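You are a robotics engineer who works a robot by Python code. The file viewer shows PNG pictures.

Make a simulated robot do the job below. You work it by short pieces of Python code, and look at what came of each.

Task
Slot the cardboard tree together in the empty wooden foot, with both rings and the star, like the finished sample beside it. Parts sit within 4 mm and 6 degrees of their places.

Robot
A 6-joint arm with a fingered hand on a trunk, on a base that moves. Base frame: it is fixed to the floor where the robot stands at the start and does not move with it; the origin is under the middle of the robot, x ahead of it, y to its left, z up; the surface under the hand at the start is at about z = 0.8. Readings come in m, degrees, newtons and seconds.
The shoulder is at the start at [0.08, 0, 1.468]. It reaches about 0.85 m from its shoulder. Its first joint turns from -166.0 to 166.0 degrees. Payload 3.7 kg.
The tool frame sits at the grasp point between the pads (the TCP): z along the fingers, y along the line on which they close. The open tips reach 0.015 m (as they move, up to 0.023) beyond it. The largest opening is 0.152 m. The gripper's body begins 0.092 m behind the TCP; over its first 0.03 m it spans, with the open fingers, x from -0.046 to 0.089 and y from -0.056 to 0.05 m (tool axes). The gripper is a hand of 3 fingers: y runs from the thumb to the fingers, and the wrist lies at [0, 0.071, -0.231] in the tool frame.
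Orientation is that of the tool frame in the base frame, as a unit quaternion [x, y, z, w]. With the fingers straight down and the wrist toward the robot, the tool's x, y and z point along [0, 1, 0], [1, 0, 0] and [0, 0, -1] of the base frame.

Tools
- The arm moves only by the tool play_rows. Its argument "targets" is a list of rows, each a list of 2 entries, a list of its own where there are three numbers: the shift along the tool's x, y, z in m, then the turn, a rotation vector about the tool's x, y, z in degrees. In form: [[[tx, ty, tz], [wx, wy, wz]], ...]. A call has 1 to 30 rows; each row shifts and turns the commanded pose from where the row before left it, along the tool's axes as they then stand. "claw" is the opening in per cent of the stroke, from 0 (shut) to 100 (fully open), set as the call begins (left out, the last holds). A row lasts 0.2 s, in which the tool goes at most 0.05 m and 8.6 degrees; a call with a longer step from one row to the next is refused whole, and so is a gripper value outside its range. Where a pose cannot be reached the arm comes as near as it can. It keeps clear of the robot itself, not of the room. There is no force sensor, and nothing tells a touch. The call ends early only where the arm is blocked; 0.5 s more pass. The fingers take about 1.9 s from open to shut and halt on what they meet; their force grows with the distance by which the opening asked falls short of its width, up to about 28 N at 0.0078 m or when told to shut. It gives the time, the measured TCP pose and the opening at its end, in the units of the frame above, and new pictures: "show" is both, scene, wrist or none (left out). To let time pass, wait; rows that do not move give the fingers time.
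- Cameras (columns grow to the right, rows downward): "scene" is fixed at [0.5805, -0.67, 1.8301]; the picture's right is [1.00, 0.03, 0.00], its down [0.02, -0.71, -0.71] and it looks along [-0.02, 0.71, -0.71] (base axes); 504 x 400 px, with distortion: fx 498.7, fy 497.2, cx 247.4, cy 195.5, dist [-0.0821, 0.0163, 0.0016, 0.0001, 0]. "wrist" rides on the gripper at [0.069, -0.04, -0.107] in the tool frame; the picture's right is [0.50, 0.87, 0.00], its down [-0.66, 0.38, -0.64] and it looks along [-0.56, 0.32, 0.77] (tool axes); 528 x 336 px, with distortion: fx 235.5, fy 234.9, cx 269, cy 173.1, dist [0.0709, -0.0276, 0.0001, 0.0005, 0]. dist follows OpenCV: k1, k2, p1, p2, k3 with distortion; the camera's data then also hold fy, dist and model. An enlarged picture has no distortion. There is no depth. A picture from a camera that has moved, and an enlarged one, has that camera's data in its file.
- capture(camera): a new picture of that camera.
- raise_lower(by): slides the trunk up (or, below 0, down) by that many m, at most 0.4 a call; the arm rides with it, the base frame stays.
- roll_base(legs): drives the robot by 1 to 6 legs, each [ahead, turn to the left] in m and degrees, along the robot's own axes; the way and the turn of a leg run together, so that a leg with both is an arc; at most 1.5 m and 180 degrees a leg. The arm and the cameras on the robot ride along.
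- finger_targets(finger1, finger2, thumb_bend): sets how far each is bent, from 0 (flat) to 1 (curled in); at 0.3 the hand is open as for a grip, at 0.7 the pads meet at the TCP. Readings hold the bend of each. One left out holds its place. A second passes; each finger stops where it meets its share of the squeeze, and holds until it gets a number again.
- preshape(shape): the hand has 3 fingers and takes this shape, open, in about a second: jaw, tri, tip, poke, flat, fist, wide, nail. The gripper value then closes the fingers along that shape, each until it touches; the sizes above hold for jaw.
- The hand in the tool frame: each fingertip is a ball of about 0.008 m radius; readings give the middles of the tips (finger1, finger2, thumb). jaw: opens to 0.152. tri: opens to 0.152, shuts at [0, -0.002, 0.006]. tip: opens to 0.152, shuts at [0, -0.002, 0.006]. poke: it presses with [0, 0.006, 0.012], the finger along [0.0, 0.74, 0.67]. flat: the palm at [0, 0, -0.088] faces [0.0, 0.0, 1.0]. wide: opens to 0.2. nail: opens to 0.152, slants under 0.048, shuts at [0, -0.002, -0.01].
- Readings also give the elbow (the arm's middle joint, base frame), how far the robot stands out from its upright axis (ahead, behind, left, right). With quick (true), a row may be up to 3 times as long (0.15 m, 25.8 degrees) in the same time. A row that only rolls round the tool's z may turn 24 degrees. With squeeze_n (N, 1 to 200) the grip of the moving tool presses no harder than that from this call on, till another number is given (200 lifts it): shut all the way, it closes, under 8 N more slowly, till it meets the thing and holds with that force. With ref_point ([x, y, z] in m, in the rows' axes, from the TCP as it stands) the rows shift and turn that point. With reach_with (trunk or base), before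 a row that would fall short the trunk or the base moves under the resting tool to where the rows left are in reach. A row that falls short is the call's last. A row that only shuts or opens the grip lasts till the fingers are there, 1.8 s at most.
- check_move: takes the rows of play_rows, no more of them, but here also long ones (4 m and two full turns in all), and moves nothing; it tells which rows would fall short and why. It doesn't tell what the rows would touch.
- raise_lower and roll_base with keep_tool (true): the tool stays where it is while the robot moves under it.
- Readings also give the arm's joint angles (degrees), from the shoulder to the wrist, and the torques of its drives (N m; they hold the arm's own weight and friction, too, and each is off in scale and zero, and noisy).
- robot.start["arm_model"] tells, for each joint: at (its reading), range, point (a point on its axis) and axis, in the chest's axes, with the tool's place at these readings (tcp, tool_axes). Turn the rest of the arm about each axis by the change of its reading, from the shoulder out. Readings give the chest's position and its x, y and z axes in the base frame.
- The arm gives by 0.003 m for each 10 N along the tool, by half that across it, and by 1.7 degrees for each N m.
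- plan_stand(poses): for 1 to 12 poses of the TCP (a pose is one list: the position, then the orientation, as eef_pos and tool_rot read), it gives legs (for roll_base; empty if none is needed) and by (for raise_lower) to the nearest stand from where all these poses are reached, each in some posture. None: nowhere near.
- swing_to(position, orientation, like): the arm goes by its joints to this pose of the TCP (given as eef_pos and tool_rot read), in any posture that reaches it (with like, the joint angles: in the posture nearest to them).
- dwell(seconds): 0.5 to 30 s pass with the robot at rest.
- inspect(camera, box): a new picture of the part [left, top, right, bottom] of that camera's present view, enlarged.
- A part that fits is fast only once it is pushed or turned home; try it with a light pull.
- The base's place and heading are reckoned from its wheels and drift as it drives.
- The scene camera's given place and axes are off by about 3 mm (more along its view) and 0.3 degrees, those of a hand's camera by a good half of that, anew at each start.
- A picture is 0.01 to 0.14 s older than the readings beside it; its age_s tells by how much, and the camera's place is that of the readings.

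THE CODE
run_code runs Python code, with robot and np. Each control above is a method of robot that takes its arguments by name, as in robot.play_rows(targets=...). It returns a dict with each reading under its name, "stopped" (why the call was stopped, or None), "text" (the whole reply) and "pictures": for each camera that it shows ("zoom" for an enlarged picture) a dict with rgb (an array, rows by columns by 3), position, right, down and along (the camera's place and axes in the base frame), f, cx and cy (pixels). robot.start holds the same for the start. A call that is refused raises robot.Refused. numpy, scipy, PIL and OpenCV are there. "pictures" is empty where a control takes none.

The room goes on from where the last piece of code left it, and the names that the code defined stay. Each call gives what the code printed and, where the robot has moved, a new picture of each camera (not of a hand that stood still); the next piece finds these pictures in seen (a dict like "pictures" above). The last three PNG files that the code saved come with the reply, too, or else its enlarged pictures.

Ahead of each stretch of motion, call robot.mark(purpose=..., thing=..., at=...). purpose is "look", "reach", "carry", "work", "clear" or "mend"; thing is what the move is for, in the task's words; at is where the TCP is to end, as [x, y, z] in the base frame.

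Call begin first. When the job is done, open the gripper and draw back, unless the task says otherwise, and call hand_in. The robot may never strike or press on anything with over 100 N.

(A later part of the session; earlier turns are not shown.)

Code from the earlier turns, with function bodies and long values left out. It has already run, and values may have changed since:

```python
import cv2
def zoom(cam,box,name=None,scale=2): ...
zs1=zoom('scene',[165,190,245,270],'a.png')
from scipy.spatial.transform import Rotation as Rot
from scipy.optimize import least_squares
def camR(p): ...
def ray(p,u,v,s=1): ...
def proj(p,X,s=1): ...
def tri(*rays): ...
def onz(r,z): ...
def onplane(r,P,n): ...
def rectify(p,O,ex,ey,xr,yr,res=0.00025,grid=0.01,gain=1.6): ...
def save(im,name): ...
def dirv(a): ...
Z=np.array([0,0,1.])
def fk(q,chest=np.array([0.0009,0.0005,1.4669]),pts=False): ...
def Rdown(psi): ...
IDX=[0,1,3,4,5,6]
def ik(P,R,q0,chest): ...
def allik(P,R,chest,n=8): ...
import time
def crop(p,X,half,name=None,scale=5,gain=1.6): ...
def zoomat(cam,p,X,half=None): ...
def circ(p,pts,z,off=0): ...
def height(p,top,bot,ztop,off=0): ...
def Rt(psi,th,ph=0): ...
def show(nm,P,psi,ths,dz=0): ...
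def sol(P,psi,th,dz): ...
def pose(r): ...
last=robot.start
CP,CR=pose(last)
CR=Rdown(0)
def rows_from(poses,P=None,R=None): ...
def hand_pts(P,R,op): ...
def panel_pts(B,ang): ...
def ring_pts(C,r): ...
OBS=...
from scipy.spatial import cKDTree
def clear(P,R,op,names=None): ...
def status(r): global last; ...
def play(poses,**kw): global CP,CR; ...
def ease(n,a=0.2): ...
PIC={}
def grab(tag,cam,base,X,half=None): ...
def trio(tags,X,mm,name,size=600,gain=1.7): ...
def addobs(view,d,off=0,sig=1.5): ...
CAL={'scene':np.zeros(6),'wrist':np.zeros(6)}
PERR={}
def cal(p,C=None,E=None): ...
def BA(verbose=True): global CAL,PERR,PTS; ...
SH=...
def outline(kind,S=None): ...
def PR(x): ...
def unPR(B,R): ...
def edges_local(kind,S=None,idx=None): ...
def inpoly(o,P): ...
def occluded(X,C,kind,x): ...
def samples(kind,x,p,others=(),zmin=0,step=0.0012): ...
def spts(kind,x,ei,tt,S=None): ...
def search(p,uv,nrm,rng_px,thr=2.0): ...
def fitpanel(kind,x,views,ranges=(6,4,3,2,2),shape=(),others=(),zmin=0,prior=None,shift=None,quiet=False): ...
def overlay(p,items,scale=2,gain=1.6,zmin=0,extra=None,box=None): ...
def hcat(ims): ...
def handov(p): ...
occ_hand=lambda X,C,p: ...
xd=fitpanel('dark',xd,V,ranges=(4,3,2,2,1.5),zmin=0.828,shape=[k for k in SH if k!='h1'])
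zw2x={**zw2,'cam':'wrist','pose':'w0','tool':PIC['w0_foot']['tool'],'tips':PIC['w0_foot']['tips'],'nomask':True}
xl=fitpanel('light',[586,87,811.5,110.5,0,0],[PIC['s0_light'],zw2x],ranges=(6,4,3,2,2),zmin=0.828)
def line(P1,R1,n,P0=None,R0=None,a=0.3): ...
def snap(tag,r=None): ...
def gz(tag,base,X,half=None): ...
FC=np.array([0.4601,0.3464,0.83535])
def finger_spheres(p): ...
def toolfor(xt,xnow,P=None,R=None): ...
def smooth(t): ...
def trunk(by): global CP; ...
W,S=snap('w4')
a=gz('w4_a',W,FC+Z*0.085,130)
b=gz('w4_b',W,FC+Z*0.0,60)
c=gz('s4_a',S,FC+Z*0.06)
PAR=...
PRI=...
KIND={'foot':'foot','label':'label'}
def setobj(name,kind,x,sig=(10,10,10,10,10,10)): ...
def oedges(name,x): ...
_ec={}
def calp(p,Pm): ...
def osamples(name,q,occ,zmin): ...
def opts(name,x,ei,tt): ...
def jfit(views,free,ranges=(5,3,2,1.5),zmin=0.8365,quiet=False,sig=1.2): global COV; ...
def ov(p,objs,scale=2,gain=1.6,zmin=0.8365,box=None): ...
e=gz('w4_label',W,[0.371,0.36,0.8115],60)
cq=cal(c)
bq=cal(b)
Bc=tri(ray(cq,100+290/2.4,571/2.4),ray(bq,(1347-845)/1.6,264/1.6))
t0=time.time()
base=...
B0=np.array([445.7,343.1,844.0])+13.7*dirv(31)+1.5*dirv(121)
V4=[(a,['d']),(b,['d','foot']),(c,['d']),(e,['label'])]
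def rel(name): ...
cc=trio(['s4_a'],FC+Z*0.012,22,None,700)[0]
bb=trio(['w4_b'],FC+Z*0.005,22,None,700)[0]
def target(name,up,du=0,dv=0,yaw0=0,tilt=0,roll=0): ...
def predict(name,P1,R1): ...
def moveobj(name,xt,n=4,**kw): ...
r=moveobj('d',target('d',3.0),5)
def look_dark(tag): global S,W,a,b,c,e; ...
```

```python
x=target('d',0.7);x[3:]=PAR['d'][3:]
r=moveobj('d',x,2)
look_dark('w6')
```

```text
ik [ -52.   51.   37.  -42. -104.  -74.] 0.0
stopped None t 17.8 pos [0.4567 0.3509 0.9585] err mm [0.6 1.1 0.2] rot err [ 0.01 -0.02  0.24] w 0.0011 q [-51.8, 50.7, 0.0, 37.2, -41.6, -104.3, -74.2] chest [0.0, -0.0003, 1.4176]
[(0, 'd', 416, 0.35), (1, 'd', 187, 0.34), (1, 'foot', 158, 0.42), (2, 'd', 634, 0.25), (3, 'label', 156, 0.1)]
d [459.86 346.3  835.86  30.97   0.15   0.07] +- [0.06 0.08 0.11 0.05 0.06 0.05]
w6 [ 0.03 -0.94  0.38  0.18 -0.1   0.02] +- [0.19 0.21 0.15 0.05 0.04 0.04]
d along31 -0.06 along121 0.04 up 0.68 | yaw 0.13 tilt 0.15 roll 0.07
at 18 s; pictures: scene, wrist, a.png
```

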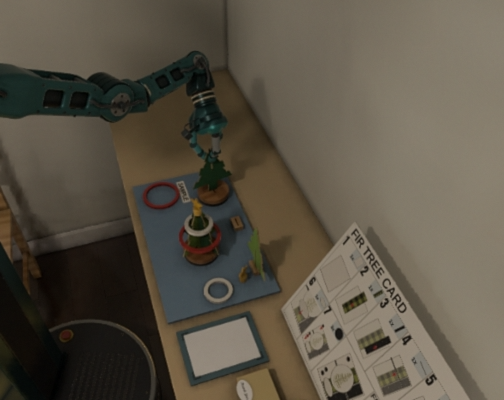

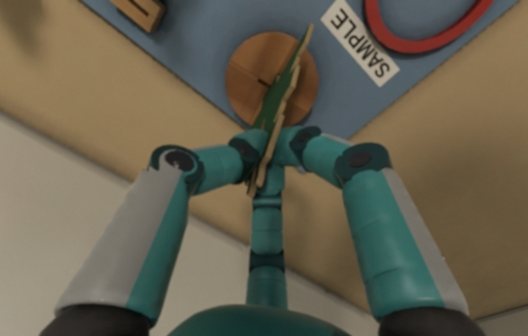

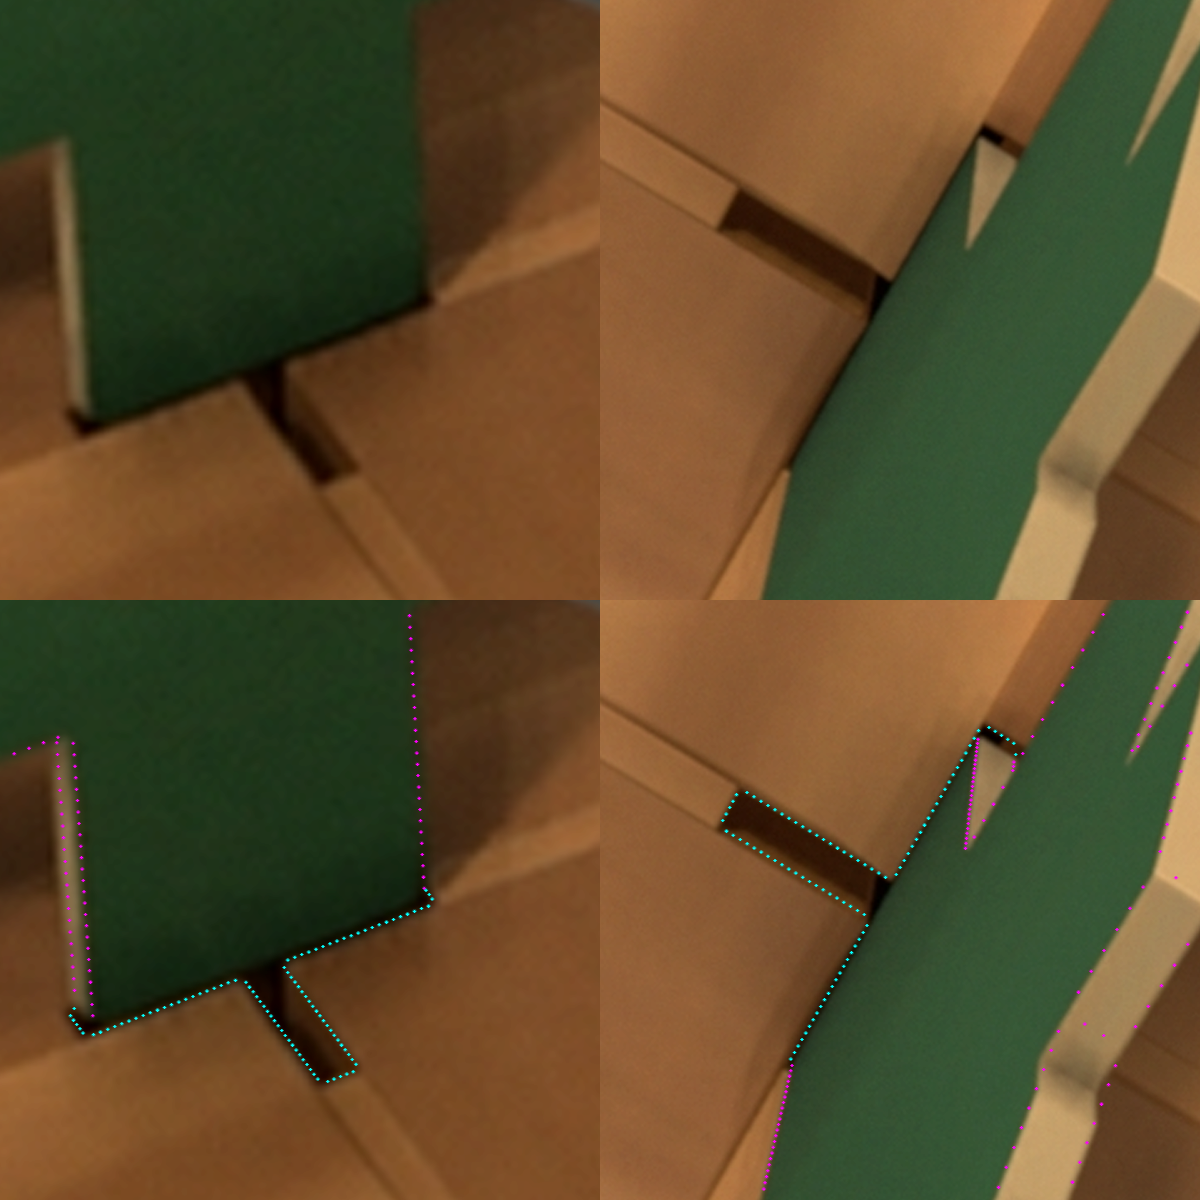

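```python
robot.mark(purpose='work',thing='dark green tree panel into the wooden foot',at=(CP-Z*0.017).round(4).tolist())
x=PAR['d'].copy();x[2]-=5
r=moveobj('d',x,3);print(r['fingertips'],r['joint torques'])
look_dark('w7')
```

```text
ik [ -52.   51.   35.  -41. -103.  -73.] 0.0
stopped None t 18.6 pos [0.4576 0.3507 0.9541] err mm [1.5 0.9 0.8] rot err [ 0.02 -0.02  0.1 ] w 0.0011 q [-51.8, 51.1, 0.0, 35.2, -41.4, -103.2, -73.1] chest [0.0001, -0.0003, 1.4176]
[[0.0066, 0.0031, 0.0041], [-0.0056, 0.0027, 0.0038], [0.0, -0.0045, 0.0046]] [0.76, 19.03, -0.13, 4.72, -0.57, -0.23, 0.06]
[(0, 'd', 404, 0.39), (1, 'd', 185, 0.23), (1, 'foot', 147, 0.43), (2, 'd', 619, 0.25), (3, 'label', 154, 0.11)]
d [460.22 346.45 831.46  30.94   0.24   0.08] +- [0.06 0.08 0.11 0.05 0.06 0.05]
w7 [ 0.3  -0.29  0.1   0.15 -0.02  0.02] +- [0.19 0.21 0.14 0.05 0.04 0.04]
d along31 0.33 along121 -0.03 up -3.72 | yaw 0.09 tilt 0.24 roll 0.08
at 19 s; pictures: scene, wrist, a.png
```

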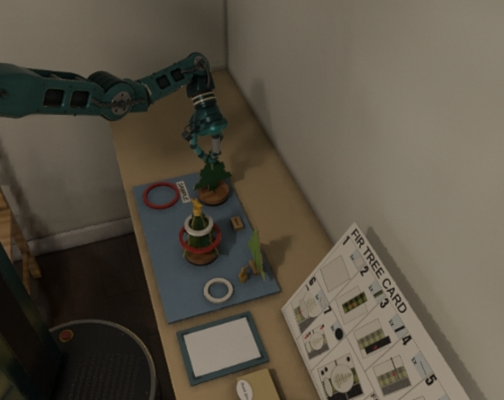

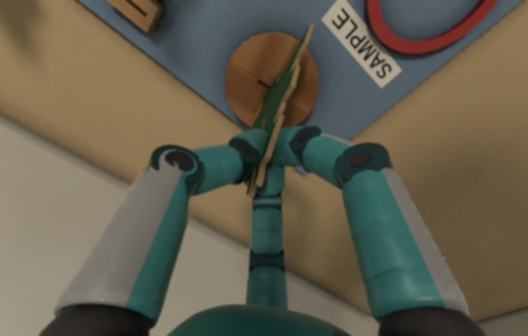

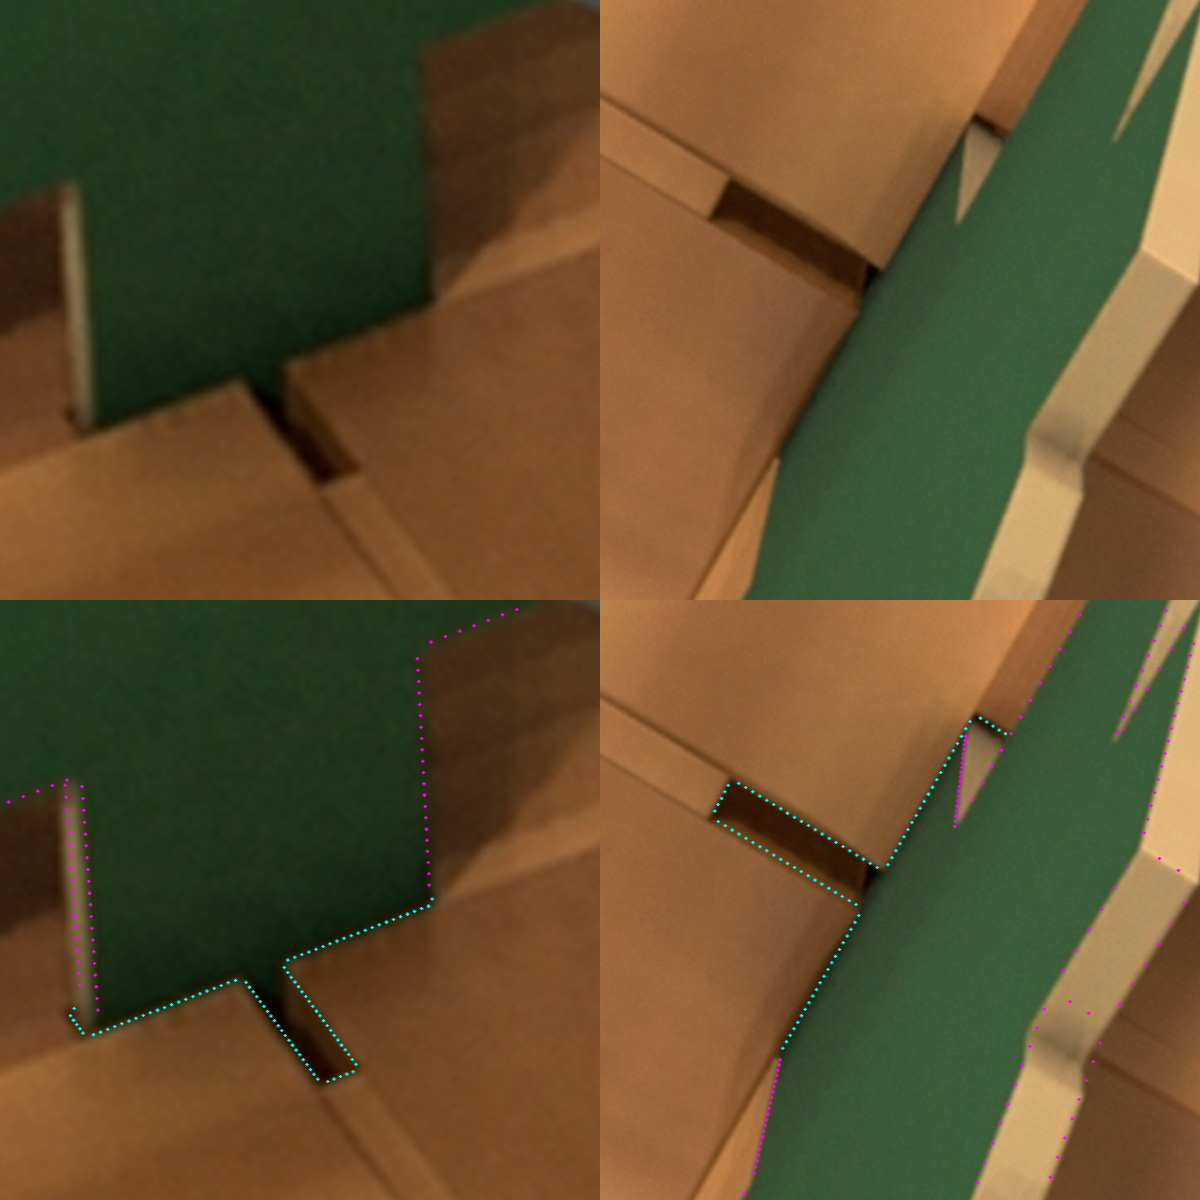

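```python
SH['tw']=13.85
ss=PIC['s0_sample'];ws=PIC['w1_sample']
setobj('sd','dark',[445,137,820,-39,0,0],(5,5,5,5,1,1));setobj('sl','light',[445,137,820,51,0,0],(5,5,5,5,1,1))
q1=calp({**zs1,'cam':'scene'},PAR)
for z in (0.848,0.850,0.852): 
    A=onz(ray(q1,636,641,2),z);B=onz(ray(q1,292,665,2),z);print(z,A,B,np.linalg.norm(A-B)/np.sqrt(2))
jfit([(ss,['sd','sl']),(ws,['sd','sl']),(PIC['w1_label'],['label']),(PIC['w1_foot'],['foot'])],['sd','sl'],ranges=(10,8,5,3,2),zmin=0.84)
save(hcat([ov(ss,['sd','sl'],2.2,box=(130,20,390,396),zmin=0.84),ov(ws,['sd','sl'],2,zmin=0.84)]),'a.png')
```

```text
0.848 [0.4913 0.0995 0.848 ] [0.405  0.0898 0.848 ] 0.061444374562892916
0.85 [0.4915 0.098  0.85  ] [0.4053 0.0883 0.85  ] 0.06131949907909383
0.852 [0.4917 0.0964 0.852 ] [0.4057 0.0867 0.852 ] 0.061194623595294775
[(0, 'sd', 421, 0.3), (0, 'sl', 401, 0.35), (1, 'sd', 246, 0.49), (1, 'sl', 355, 0.5), (2, 'label', 186, 0.14), (3, 'foot', 348, 0.24)]
sd [443.94 135.89 821.36 -38.74  -0.07  -0.03] +- [0.13 0.17 0.18 0.1  0.07 0.07]
sl [443.85 135.86 821.35  51.37  -0.08   0.12] +- [0.13 0.17 0.19 0.09 0.06 0.08]
w1 [ 0.15  0.31 -0.28  0.03 -0.    0.02] +- [0.27 0.22 0.22 0.03 0.04 0.03]
at 19 s; pictures: a.png
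```

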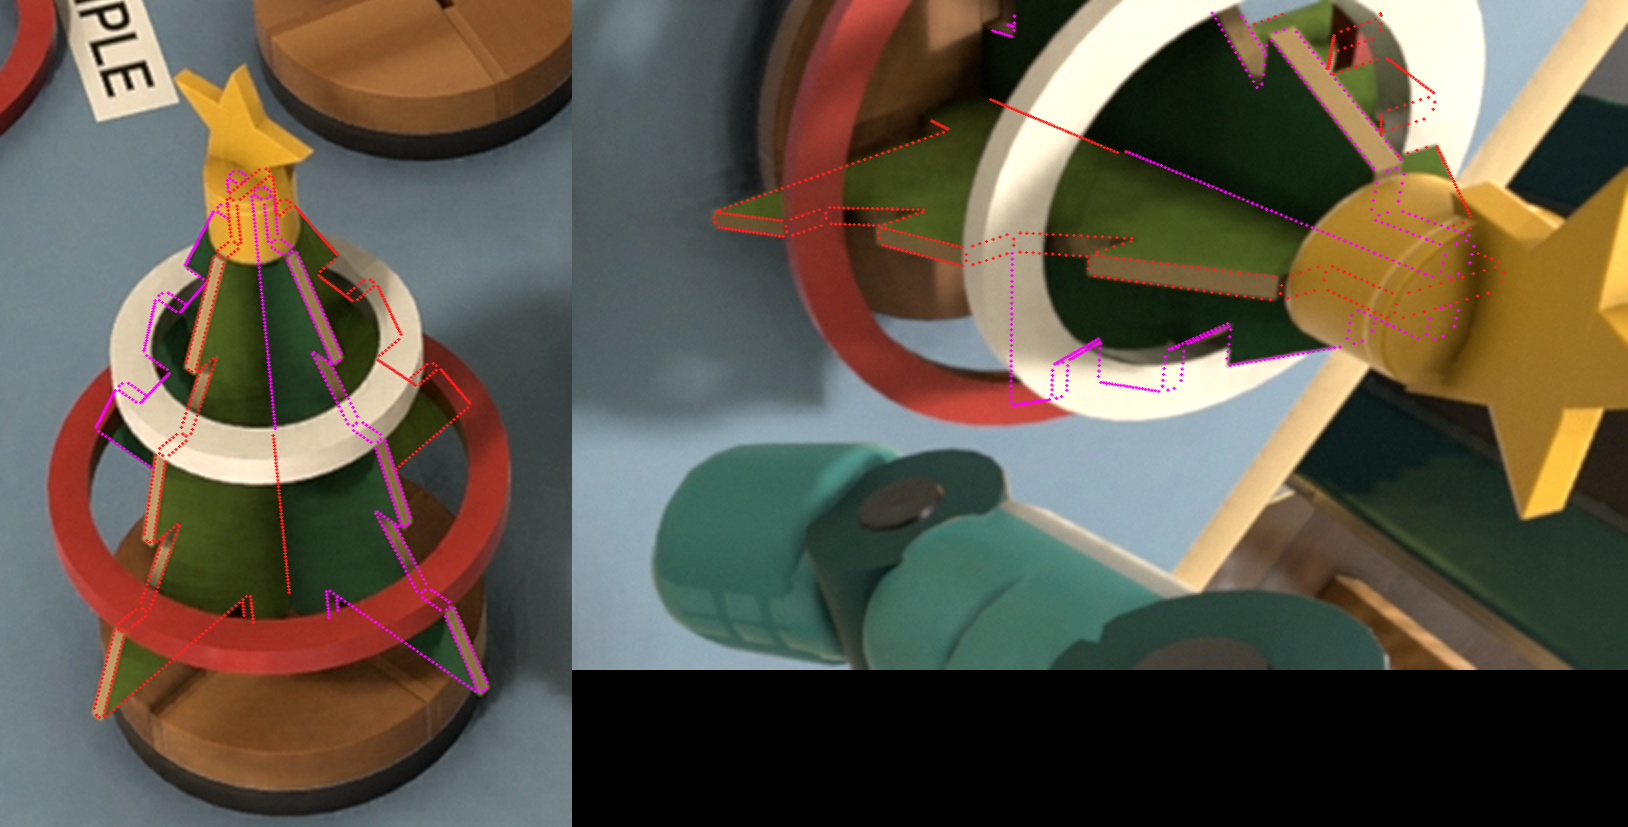

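```python
r=moveobj('d',target('d',-15.0,du=-0.1),4);print(r['fingertips'],r['joint torques'])
PAR['d'][2]+=1
look_dark('w8')
```

```text
ik [ -52.   53.   29.  -41. -100.  -70.] 0.0
stopped None t 19.5 pos [0.4553 0.3507 0.943 ] err mm [-0.1  0.8  1. ] rot err [0.19 0.17 0.19] w 0.0011 q [-51.9, 52.0, 0.0, 31.2, -40.9, -100.8, -70.9] chest [0.0, -0.0003, 1.4176]
[[0.0066, 0.0031, 0.0041], [-0.0056, 0.0027, 0.0038], [0.0, -0.0045, 0.0046]] [0.39, 17.88, -0.24, 4.42, -0.43, -0.13, 0.08]
[(0, 'd', 362, 0.45), (1, 'd', 182, 0.31), (1, 'foot', 146, 0.27), (2, 'd', 597, 0.26), (3, 'label', 150, 0.16)]
d [459.33 346.42 821.35  30.95   0.25  -0.02] +- [0.07 0.08 0.1  0.05 0.06 0.06]
w8 [-0.15  0.26  0.5   0.02 -0.11 -0.04] +- [0.17 0.21 0.13 0.06 0.04 0.03]
d along31 -0.45 along121 0.41 up -13.83 | yaw 0.11 tilt 0.25 roll -0.02
at 20 s; pictures: scene, wrist, a.png
```

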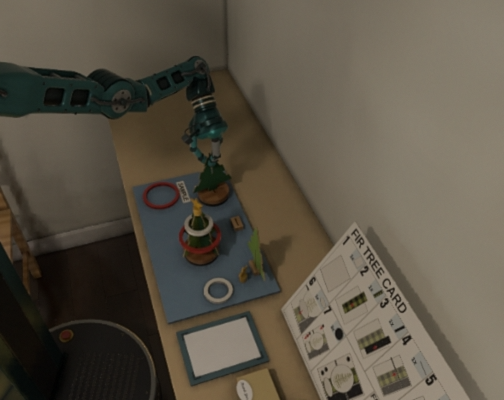

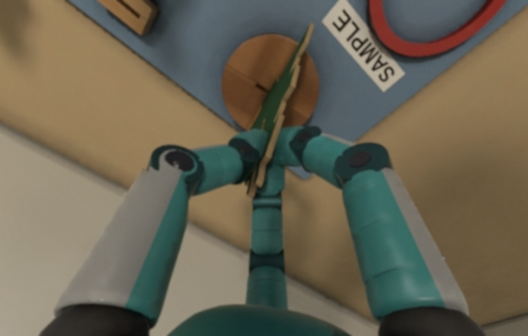

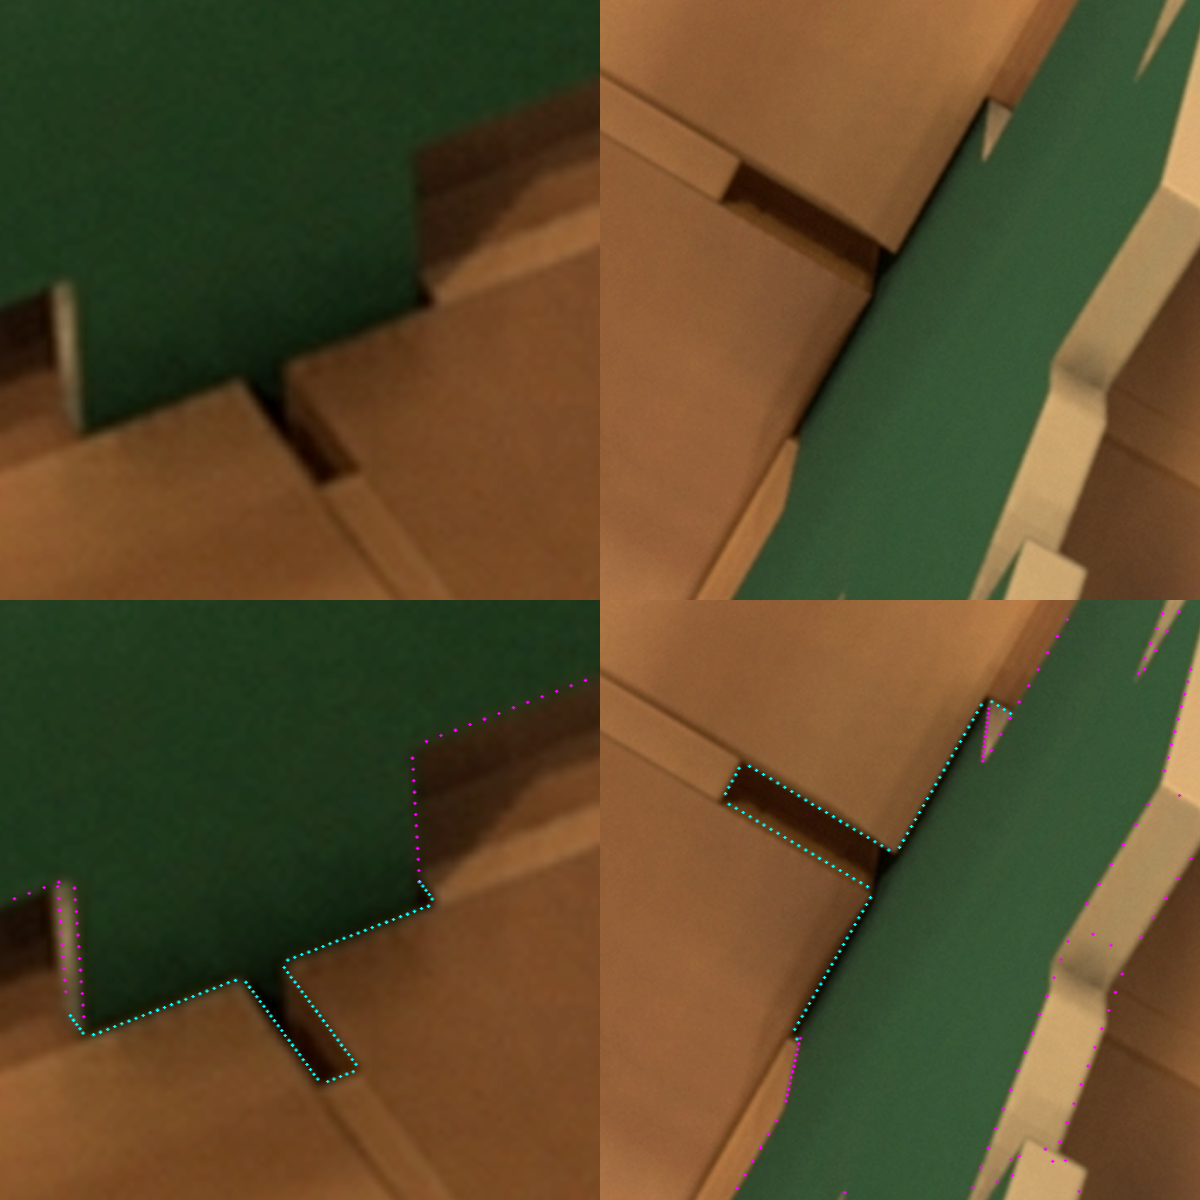

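```python
x=PAR['d'].copy();x[:3]+=0.5*dirv(30.8)-0.2*dirv(120.8)+0.9*Z;x[4]=0.1
r=moveobj('d',x,1);print(r['joint torques'])
PAR['d'][2]-=0.9
look_dark('w9')
```

```text
ik [ -52.   53.   28.  -41. -100.  -69.] 0.0
stopped None t 20.2 pos [0.4551 0.3511 0.9429] err mm [-0.6  0.8  0. ] rot err [0.01 0.04 0.09] w 0.0011 q [-52.0, 52.7, 0.0, 29.6, -41.0, -100.5, -70.1] chest [-0.0003, -0.0003, 1.4176]
[1.32, 17.97, -0.2, 3.79, -0.4, -0.19, 0.02]
[(0, 'd', 362, 0.45), (1, 'd', 179, 0.29), (1, 'foot', 148, 0.29), (2, 'd', 598, 0.26), (3, 'label', 151, 0.15)]
d [459.34 346.38 821.4   30.64   0.04   0.08] +- [0.07 0.08 0.1  0.06 0.06 0.06]
w9 [ 0.57 -0.77  0.69  0.15 -0.11 -0.01] +- [0.18 0.21 0.14 0.06 0.04 0.04]
d along31 -0.47 along121 0.37 up -13.78 | yaw -0.21 tilt 0.04 roll 0.08
at 20 s; pictures: scene, wrist, a.png
```

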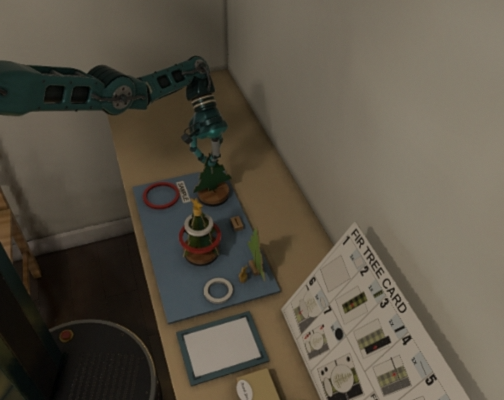

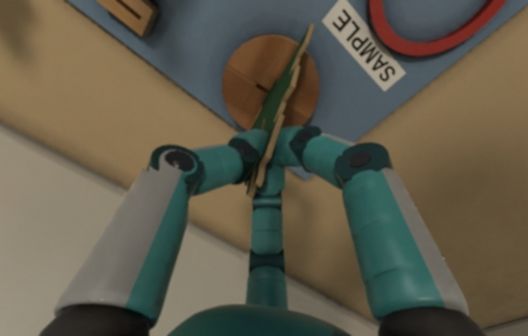

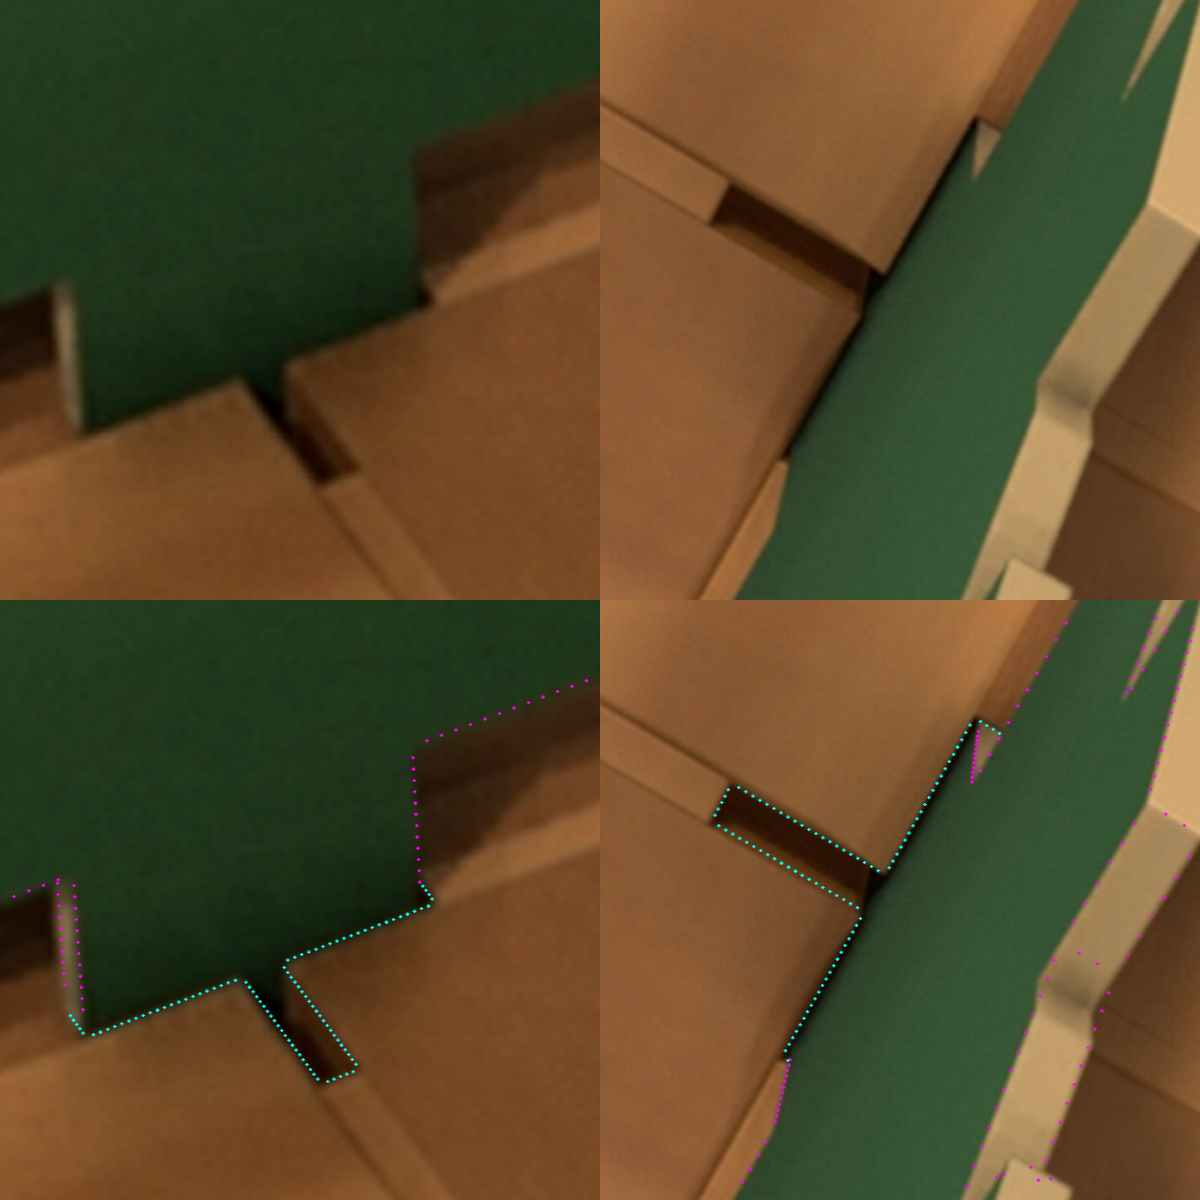

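```python
def hand_pts(P,R,op):
    r=0.008+op/2;tips=[dirv(a)*r+Z*0.006 for a in (30,150,270)]
    h,rad=finger_spheres({'tool':(P,R),'tips':np.array(tips)});rad=rad-0.001
    ex=[([0,0,-0.125],0.037),([0.028,0.016,-0.112],0.024),([-0.028,0.016,-0.112],0.024),([0,-0.032,-0.112],0.024),([0.072,-0.042,-0.115],0.022),([0,0.025,-0.177],0.045),([0,0.071,-0.231],0.055)]
    return np.vstack([h,P+np.array([e[0] for e in ex])@R.T]),np.r_[rad,[e[1] for e in ex]]
SC=np.array([0.4439,0.1359,0])
OBS['sample']=np.vstack([panel_pts(SC+Z*0.8213,-38.7),panel_pts(SC+Z*0.8213,51.3),ring_pts(SC+Z*0.88,0.053),ring_pts(SC+Z*0.923,0.035),ring_pts(SC+Z*1.0,0.02),[SC+Z*1.013]])
OBS['dark']=panel_pts(PAR['d'][:3]/1000,PAR['d'][3])
setobj('l0','light',xl)
jfit([(PIC['s0_light'],['l0']),(zw2x,['l0']),(PIC['w0_foot'],['foot']),(PIC['w0_label'],['label'])],['l0'],ranges=(4,3,2,1.5),zmin=0.828)
xl=PAR['l0'].copy();OBS['light']=panel_pts(xl[:3]/1000,xl[3])
OBS['star']=np.array([[0.554,0.052,z]+0.018*dirv(a) for z in (0.82,0.835,0.85) for a in range(0,360,30)])
TH=40;RL=Rt(200.35,TH);GL=np.array([xl[0],xl[1],811.3])/1000+0.038*dirv(110.35)+Z*0.045;PL=GL-RL@np.array([0,-0.003,0.006])
from scipy.interpolate import PchipInterpolator
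def spline(wps,n,a=0.2,rotw=0.3):
    Ps=np.array([w[0] for w in wps]);Rs=Rot.from_matrix([w[1] for w in wps]);rv=(Rs*Rs[0].inv()).as_rotvec()
    d=np.hypot(np.linalg.norm(np.diff(Ps,axis=0),axis=1),rotw*(Rs[1:]*Rs[:-1].inv()).magnitude());s=np.r_[0,np.cumsum(d)]/d.sum()
    fp=PchipInterpolator(s,Ps);fr=PchipInterpolator(s,rv)
    return [(fp(t),(Rot.from_rotvec(fr(t))*Rs[0]).as_matrix()) for t in np.minimum(ease(n,a),1)]
def audit(poses,op,names=None,held=None,dz=0,every=1,q=None):
    q=last['joint angles'] if q is None else q;ch=np.array(last['chest position'])+Z*dz
    for i,(p,R) in enumerate(poses):
        q,e=ik(p,R,q,ch);s=''
        if held is not None:
            hp=held@R.T+p;s={k:round(cKDTree(v).query(hp)[0].min()*1000) for k,v in OBS.items() if names is None or k in names}
        if i%every==0 or i==len(poses)-1 or e>2e-4: print(i,np.round(p,3),clear(p,R,op,names),s,np.round(q[IDX]).astype(int),'FAIL %.4f'%e if e>2e-4 else '')
    rows=rows_from(poses);print('max step',max(np.linalg.norm(r[0]) for r in rows[1:]),max(np.linalg.norm(r[1]) for r in rows[1:]))
    return q
Ppre=PL-RL[:,2]*0.035+Z*0.015
wps=[(CP,CR),(CP+Z*0.055,CR),(np.array([0.505,0.29,1.02]),Rt(150,12)),(np.array([0.555,0.19,0.965]),Rt(188,31)),(Ppre,RL)]
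poses=[(CP,CR)]*3+spline(wps,21)
audit(poses[2:],0.042);audit([(PL,RL)],0.042,q=[-30,30,0,50,-50,-50,-155])
```

```text
[(0, 'l0', 633, 0.24), (1, 'l0', 439, 0.28), (2, 'foot', 350, 0.35), (3, 'label', 162, 0.08)]
l0 [585.65  86.51 810.84 110.21   0.07   0.03] +- [0.06 0.21 0.2  0.05 0.05 0.1 ]
w0 [-0.06 -0.31  0.52 -0.02 -0.11  0.01] +- [0.28 0.32 0.23 0.05 0.05 0.03]
0 [0.456 0.35  0.943] {'sample': 127, 'dark': 9, 'light': 207, 'star': 266, 'wall': 189, 'mat': 111}  [ -52   53   28  -41 -100  -69] 
1 [0.456 0.35  0.948] {'sample': 129, 'dark': 10, 'light': 209, 'star': 268, 'wall': 189, 'mat': 116}  [ -52   52   31  -41 -101  -71] 
2 [0.456 0.35  0.964] {'sample': 137, 'dark': 11, 'light': 216, 'star': 276, 'wall': 189, 'mat': 133}  [ -52   51   38  -42 -105  -74] 
3 [0.456 0.35  0.988] {'sample': 142, 'dark': 16, 'light': 227, 'star': 288, 'wall': 189, 'mat': 156}  [ -52   50   45  -43 -110  -79] 
4 [0.456 0.35  1.001] {'sample': 146, 'dark': 22, 'light': 232, 'star': 294, 'wall': 189, 'mat': 169}  [ -52   50   48  -44 -112  -81] 
5 [0.462 0.343 1.008] {'sample': 146, 'dark': 24, 'light': 227, 'star': 292, 'wall': 188, 'mat': 176}  [ -51   49   51  -45 -111  -87] 
6 [0.473 0.331 1.014] {'sample': 145, 'dark': 26, 'light': 216, 'star': 284, 'wall': 186, 'mat': 181}  [ -49   49   53  -45 -109  -96] 
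7 [0.486 0.316 1.018] {'sample': 141, 'dark': 33, 'light': 205, 'star': 272, 'wall': 179, 'mat': 184}  [ -47   48   56  -44 -105 -106] 
8 [0.498 0.3   1.02 ] {'sample': 124, 'dark': 44, 'light': 193, 'star': 261, 'wall': 168, 'mat': 185}  [ -45   47   57  -43 -102 -115] 
9 [0.507 0.286 1.02 ] {'sample': 110, 'dark': 55, 'light': 181, 'star': 251, 'wall': 159, 'mat': 185}  [ -43   47   59  -42  -99 -122] 
10 [0.516 0.273 1.018] {'sample': 98, 'dark': 62, 'light': 168, 'star': 240, 'wall': 152, 'mat': 182}  [ -42   46   60  -41  -96 -129] 
11 [0.525 0.259 1.012] {'sample': 87, 'dark': 68, 'light': 154, 'star': 228, 'wall': 146, 'mat': 176}  [ -41   45   60  -41  -93 -135] 
12 [0.533 0.245 1.005] {'sample': 78, 'dark': 69, 'light': 139, 'star': 214, 'wall': 140, 'mat': 167}  [ -40   43   60  -41  -89 -141] 
13 [0.541 0.231 0.996] {'sample': 71, 'dark': 71, 'light': 124, 'star': 196, 'wall': 136, 'mat': 157}  [ -39   42   61  -42  -85 -146] 
14 [0.547 0.216 0.986] {'sample': 66, 'dark': 77, 'light': 104, 'star': 178, 'wall': 133, 'mat': 146}  [ -39   40   61  -42  -81 -151] 
15 [0.552 0.202 0.975] {'sample': 63, 'dark': 87, 'light': 84, 'star': 159, 'wall': 132, 'mat': 133}  [ -38   38   62  -43  -78 -156] 
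16 [0.555 0.187 0.963] {'sample': 61, 'dark': 99, 'light': 65, 'star': 142, 'wall': 134, 'mat': 121}  [ -37   35   63  -43  -74 -160] 
17 [0.558 0.173 0.946] {'sample': 58, 'dark': 98, 'light': 46, 'star': 120, 'wall': 137, 'mat': 103}  [ -37   32   63  -44  -69 -163] 
18 [0.56  0.161 0.928] {'sample': 48, 'dark': 94, 'light': 30, 'star': 99, 'wall': 141, 'mat': 84}  [ -36   30   62  -46  -65 -164] 
19 [0.56  0.153 0.914] {'sample': 36, 'dark': 86, 'light': 21, 'star': 84, 'wall': 144, 'mat': 70}  [ -36   28   61  -48  -61 -164] 
20 [0.56  0.148 0.906] {'sample': 29, 'dark': 82, 'light': 14, 'star': 74, 'wall': 146, 'mat': 61}  [ -36   28   59  -49  -59 -164] 
21 [0.56  0.146 0.903] {'sample': 27, 'dark': 80, 'light': 12, 'star': 71, 'wall': 147, 'mat': 58}  [ -36   27   59  -49  -58 -163] 
max step 0.023704101070499587 8.001257813389444
0 [0.568 0.125 0.861] {'sample': 23, 'dark': 67, 'light': 8, 'star': 27, 'wall': 146, 'mat': 16}  [ -33   29   46  -55  -49 -155] 
Traceback (most recent call last):
  File "code32", line 33, in <module>
    audit(poses[2:],0.042);audit([(PL,RL)],0.042,q=[-30,30,0,50,-50,-50,-155])
                           ~~~~~^^^^^^^^^^^^^^^^^^^^^^^^^^^^^^^^^^^^^^^^^^^^^^
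  File "code32", line 28, in audit
    rows=rows_from(poses);print('max step',max(np.linalg.norm(r[0]) for r in rows[1:]),max(np.linalg.norm(r[1]) for r in rows[1:]))
                                           ~~~^^^^^^^^^^^^^^^^^^^^^^^^^^^^^^^^^^^^^^^^
ValueError: max() iterable argument is empty
at 20 s; pictures: none, as the robot has not moved
```

```python
def armclear(q,ch):
    J=fk(q,ch,True);el,wr=J[3],J[5];seg=el+(wr-el)*np.linspace(0,1,12)[:,None]
    return {k:round(cKDTree(OBS[k]).query(seg)[0].min()*1000) for k in ('sample','dark')},el,wr
ch=np.array(last['chest position'])
for P in (Ppre,PL):
    q,e=ik(P,RL,[-30,30,0,50,-50,-50,-155],ch);print(armclear(q,ch))
    h,rad=hand_pts(P,RL,0.042);d=cKDTree(OBS['sample']).query(h)[0]-rad;print(np.round(d[-7:]*1000),np.round(d[:-7].min()*1000))
zz=zoom('scene',[140,20,260,140],'a.png')
```

```text
({'sample': 123, 'dark': 134}, array([0.2322, 0.1091, 1.1306]), array([0.4425, 0.2602, 1.0793]))
[ 66.  55.  69. 107. 118.  63.  76.] 27.0
({'sample': 85, 'dark': 122}, array([0.2449, 0.1063, 1.1366]), array([0.4504, 0.2391, 1.0375]))
[ 51.  51.  46.  89. 117.  41.  37.] 23.0
at 20 s; pictures: a.png
```

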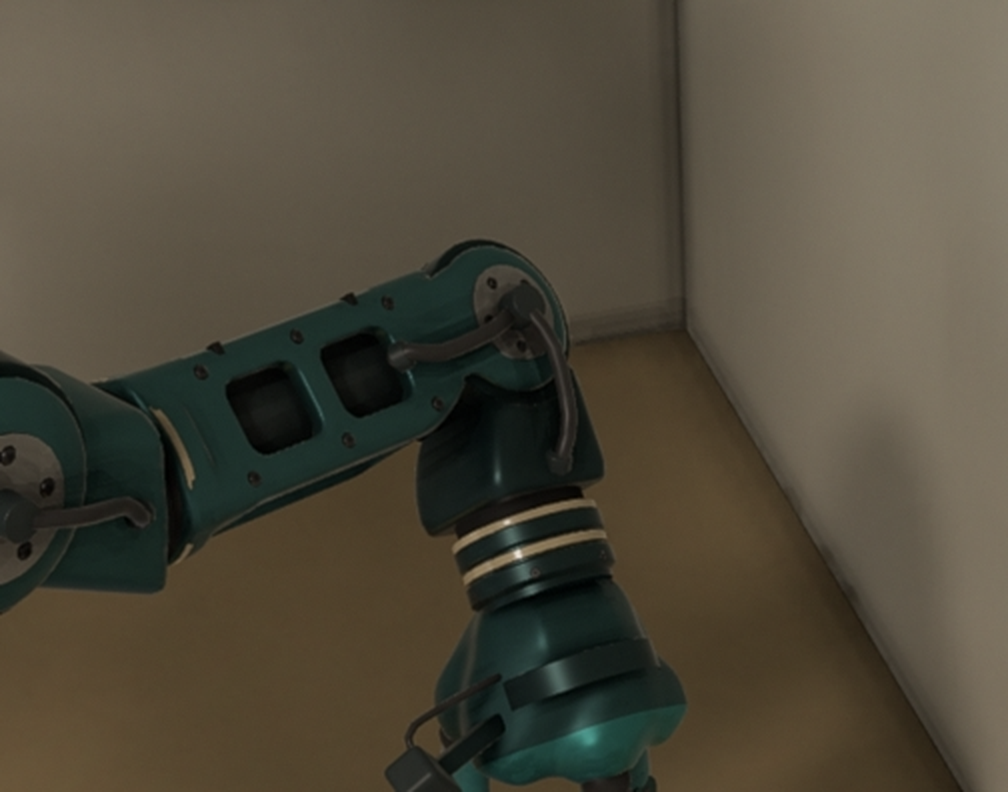

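```python
Pup=CP+Z*0.058
robot.mark(purpose='clear',thing='dark green tree panel',at=Pup.round(4).tolist())
r=play([(CP,CR)]*5+line(Pup,CR,5),claw=28,show='both');print(r['fingertips'])
W,S=snap('w10',r)
a=gz('w10_a',W,FC+Z*0.07,95);b=gz('w10_b',W,FC,50);c=gz('w10_c',S,FC+Z*0.06)
setobj('d','dark',PAR['d'])
jfit([(a,['d']),(b,['d','foot']),(c,['d'])],['d'],ranges=(9,6,4,3,2,1.5));rel('d')
save(hcat([ov(a,['d','foot'],2.5,box=(130,0,400,335)),ov(c,['d','foot'],2.5,box=(110,20,390,380))]),'a.png')
```

```text
stopped None t 23.3 pos [0.4551 0.351  1.0024] err mm [-0.6  0.7  1.5] rot err [ 0.12  0.07 -0.02] w 0.0416 q [-52.0, 49.9, 0.0, 48.1, -44.0, -112.1, -81.1] chest [0.0, -0.0003, 1.4176]
[[0.0249, 0.0142, 0.0067], [-0.0252, 0.0155, 0.0068], [-0.0003, -0.029, 0.0068]]
[(0, 'd', 75, 0.63), (1, 'd', 24, 0.55), (1, 'foot', 24, 0.13), (2, 'd', 93, 0.64)]
d [456.43 345.7  822.05  31.62   0.38   0.57] +- [0.32 0.55 0.47 0.21 0.15 0.18]
w10 [ 0.24 -0.36 -0.14  0.14  0.09  0.04] +- [0.37 0.4  0.46 0.07 0.09 0.11]
d along31 -3.31 along121 1.28 up -13.13 | yaw 0.77 tilt 0.38 roll 0.57
at 23 s; pictures: scene, wrist, a.png
```

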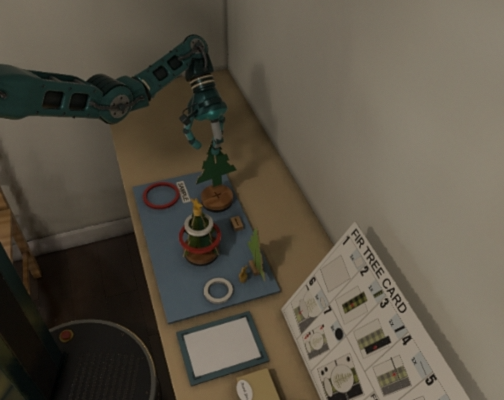

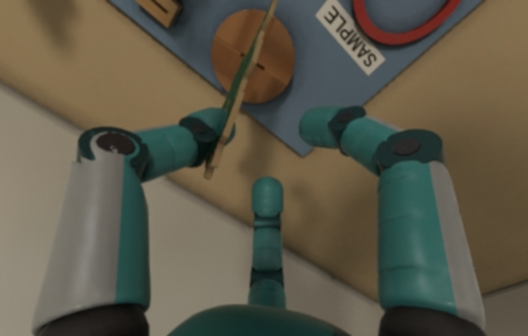

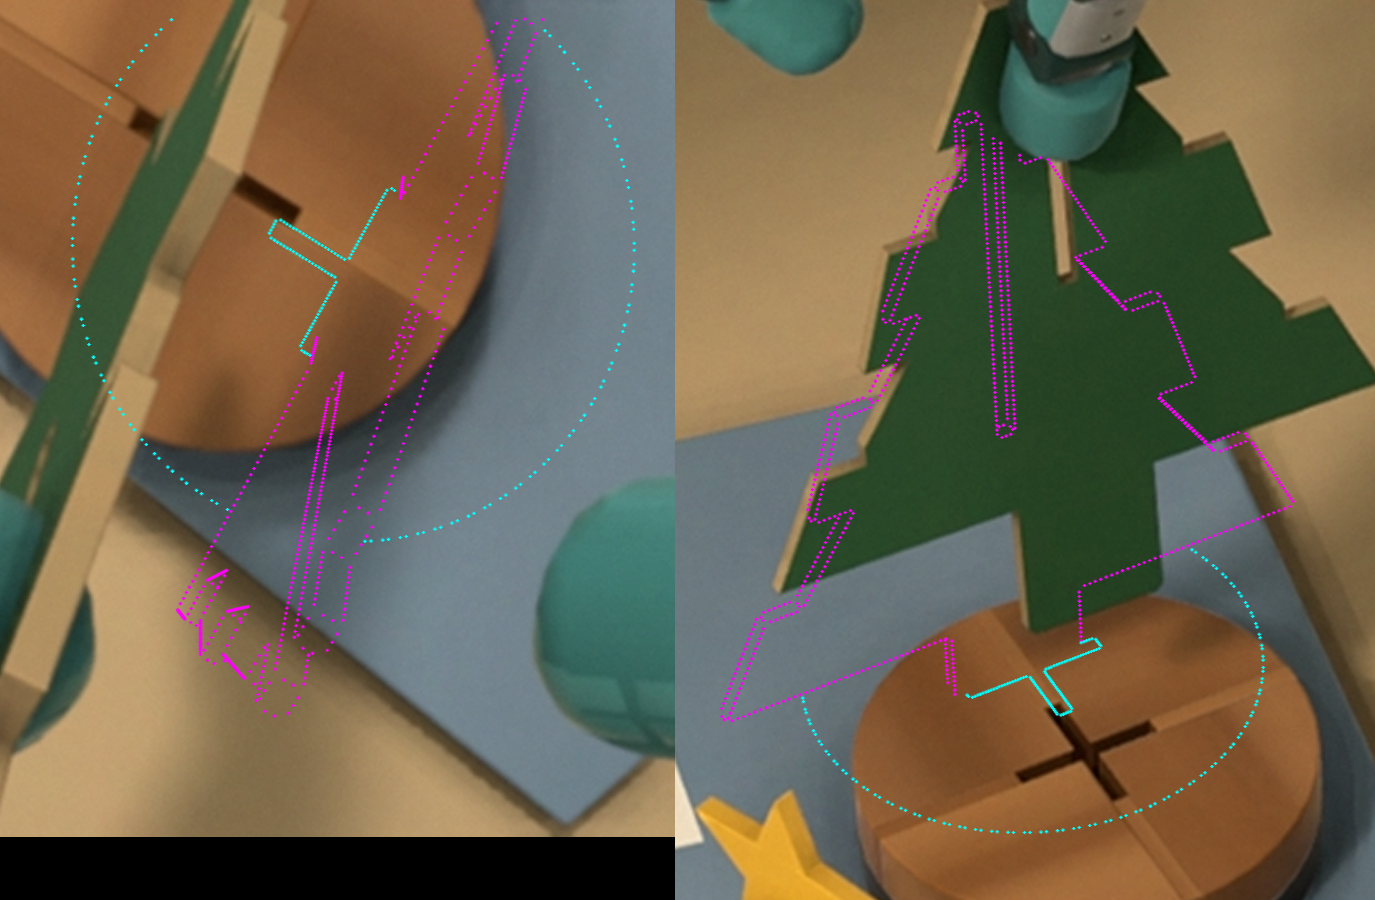

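```python
P,R=pose(last);TT=P+R@np.array(last['fingertips'][2]);print(TT)
a=gz('w10_t',W,TT,60);b=gz('w10_f',W,[0.472,0.328,0.8352],55);c=gz('w10_c2',S,TT-Z*0.06);d=gz('w10_d',S,[0.472,0.328,0.8352]);e=gz('w10_l',W,[0.371,0.36,0.8115],55);a2=gz('w10_p',W,TT-Z*0.04,130)
def up(p,s=2,g=1.7): return cv2.resize(np.clip(p['rgb']*g,0,255).astype(np.uint8),None,fx=s,fy=s,interpolation=cv2.INTER_CUBIC)
save(up(a,2.5),'a.png');save(up(c,2.5),'b.png');save(hcat([up(b,1.6),up(d,1.6)]),'c.png')
print(last['text'])
```

```text
[0.4701 0.3257 0.998 ]
t: 23.3
eef_pos: [0.4551, 0.351, 1.0024]
tool_rot: [-0.262, 0.964, -0.043, -0.004]
grip_width: 0.0416
shape: jaw
bend: [0.59, 0.59, 0.59]
fingertips: [[0.0249, 0.0142, 0.0067], [-0.0252, 0.0155, 0.0068], [-0.0003, -0.029, 0.0068]]
joint angles: [-52.0, 49.9, 0.0, 48.1, -44.0, -112.1, -81.1]
joint torques: [0.55, 18.4, -0.19, 5.19, -0.72, -0.34, -0.09]
elbow: [0.2542, 0.2204, 1.225]
joints allow a turn about the tool's z of: [30.0, -90.0]
trunk travel left (down, up): [-0.778, 0.062]
robot x, y, heading: [0.0019, -0.0011, -0.2]
stands out: [0.505, 0.268, 0.494, 0.304]
chest position: [0.0, -0.0003, 1.4176]
chest axes: [[1.0, 0.0, 0.0], [0.0, 1.0, -0.0002], [0.0, 0.0002, 1.0]]
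at 23 s; pictures: a.png, b.png, c.png
```

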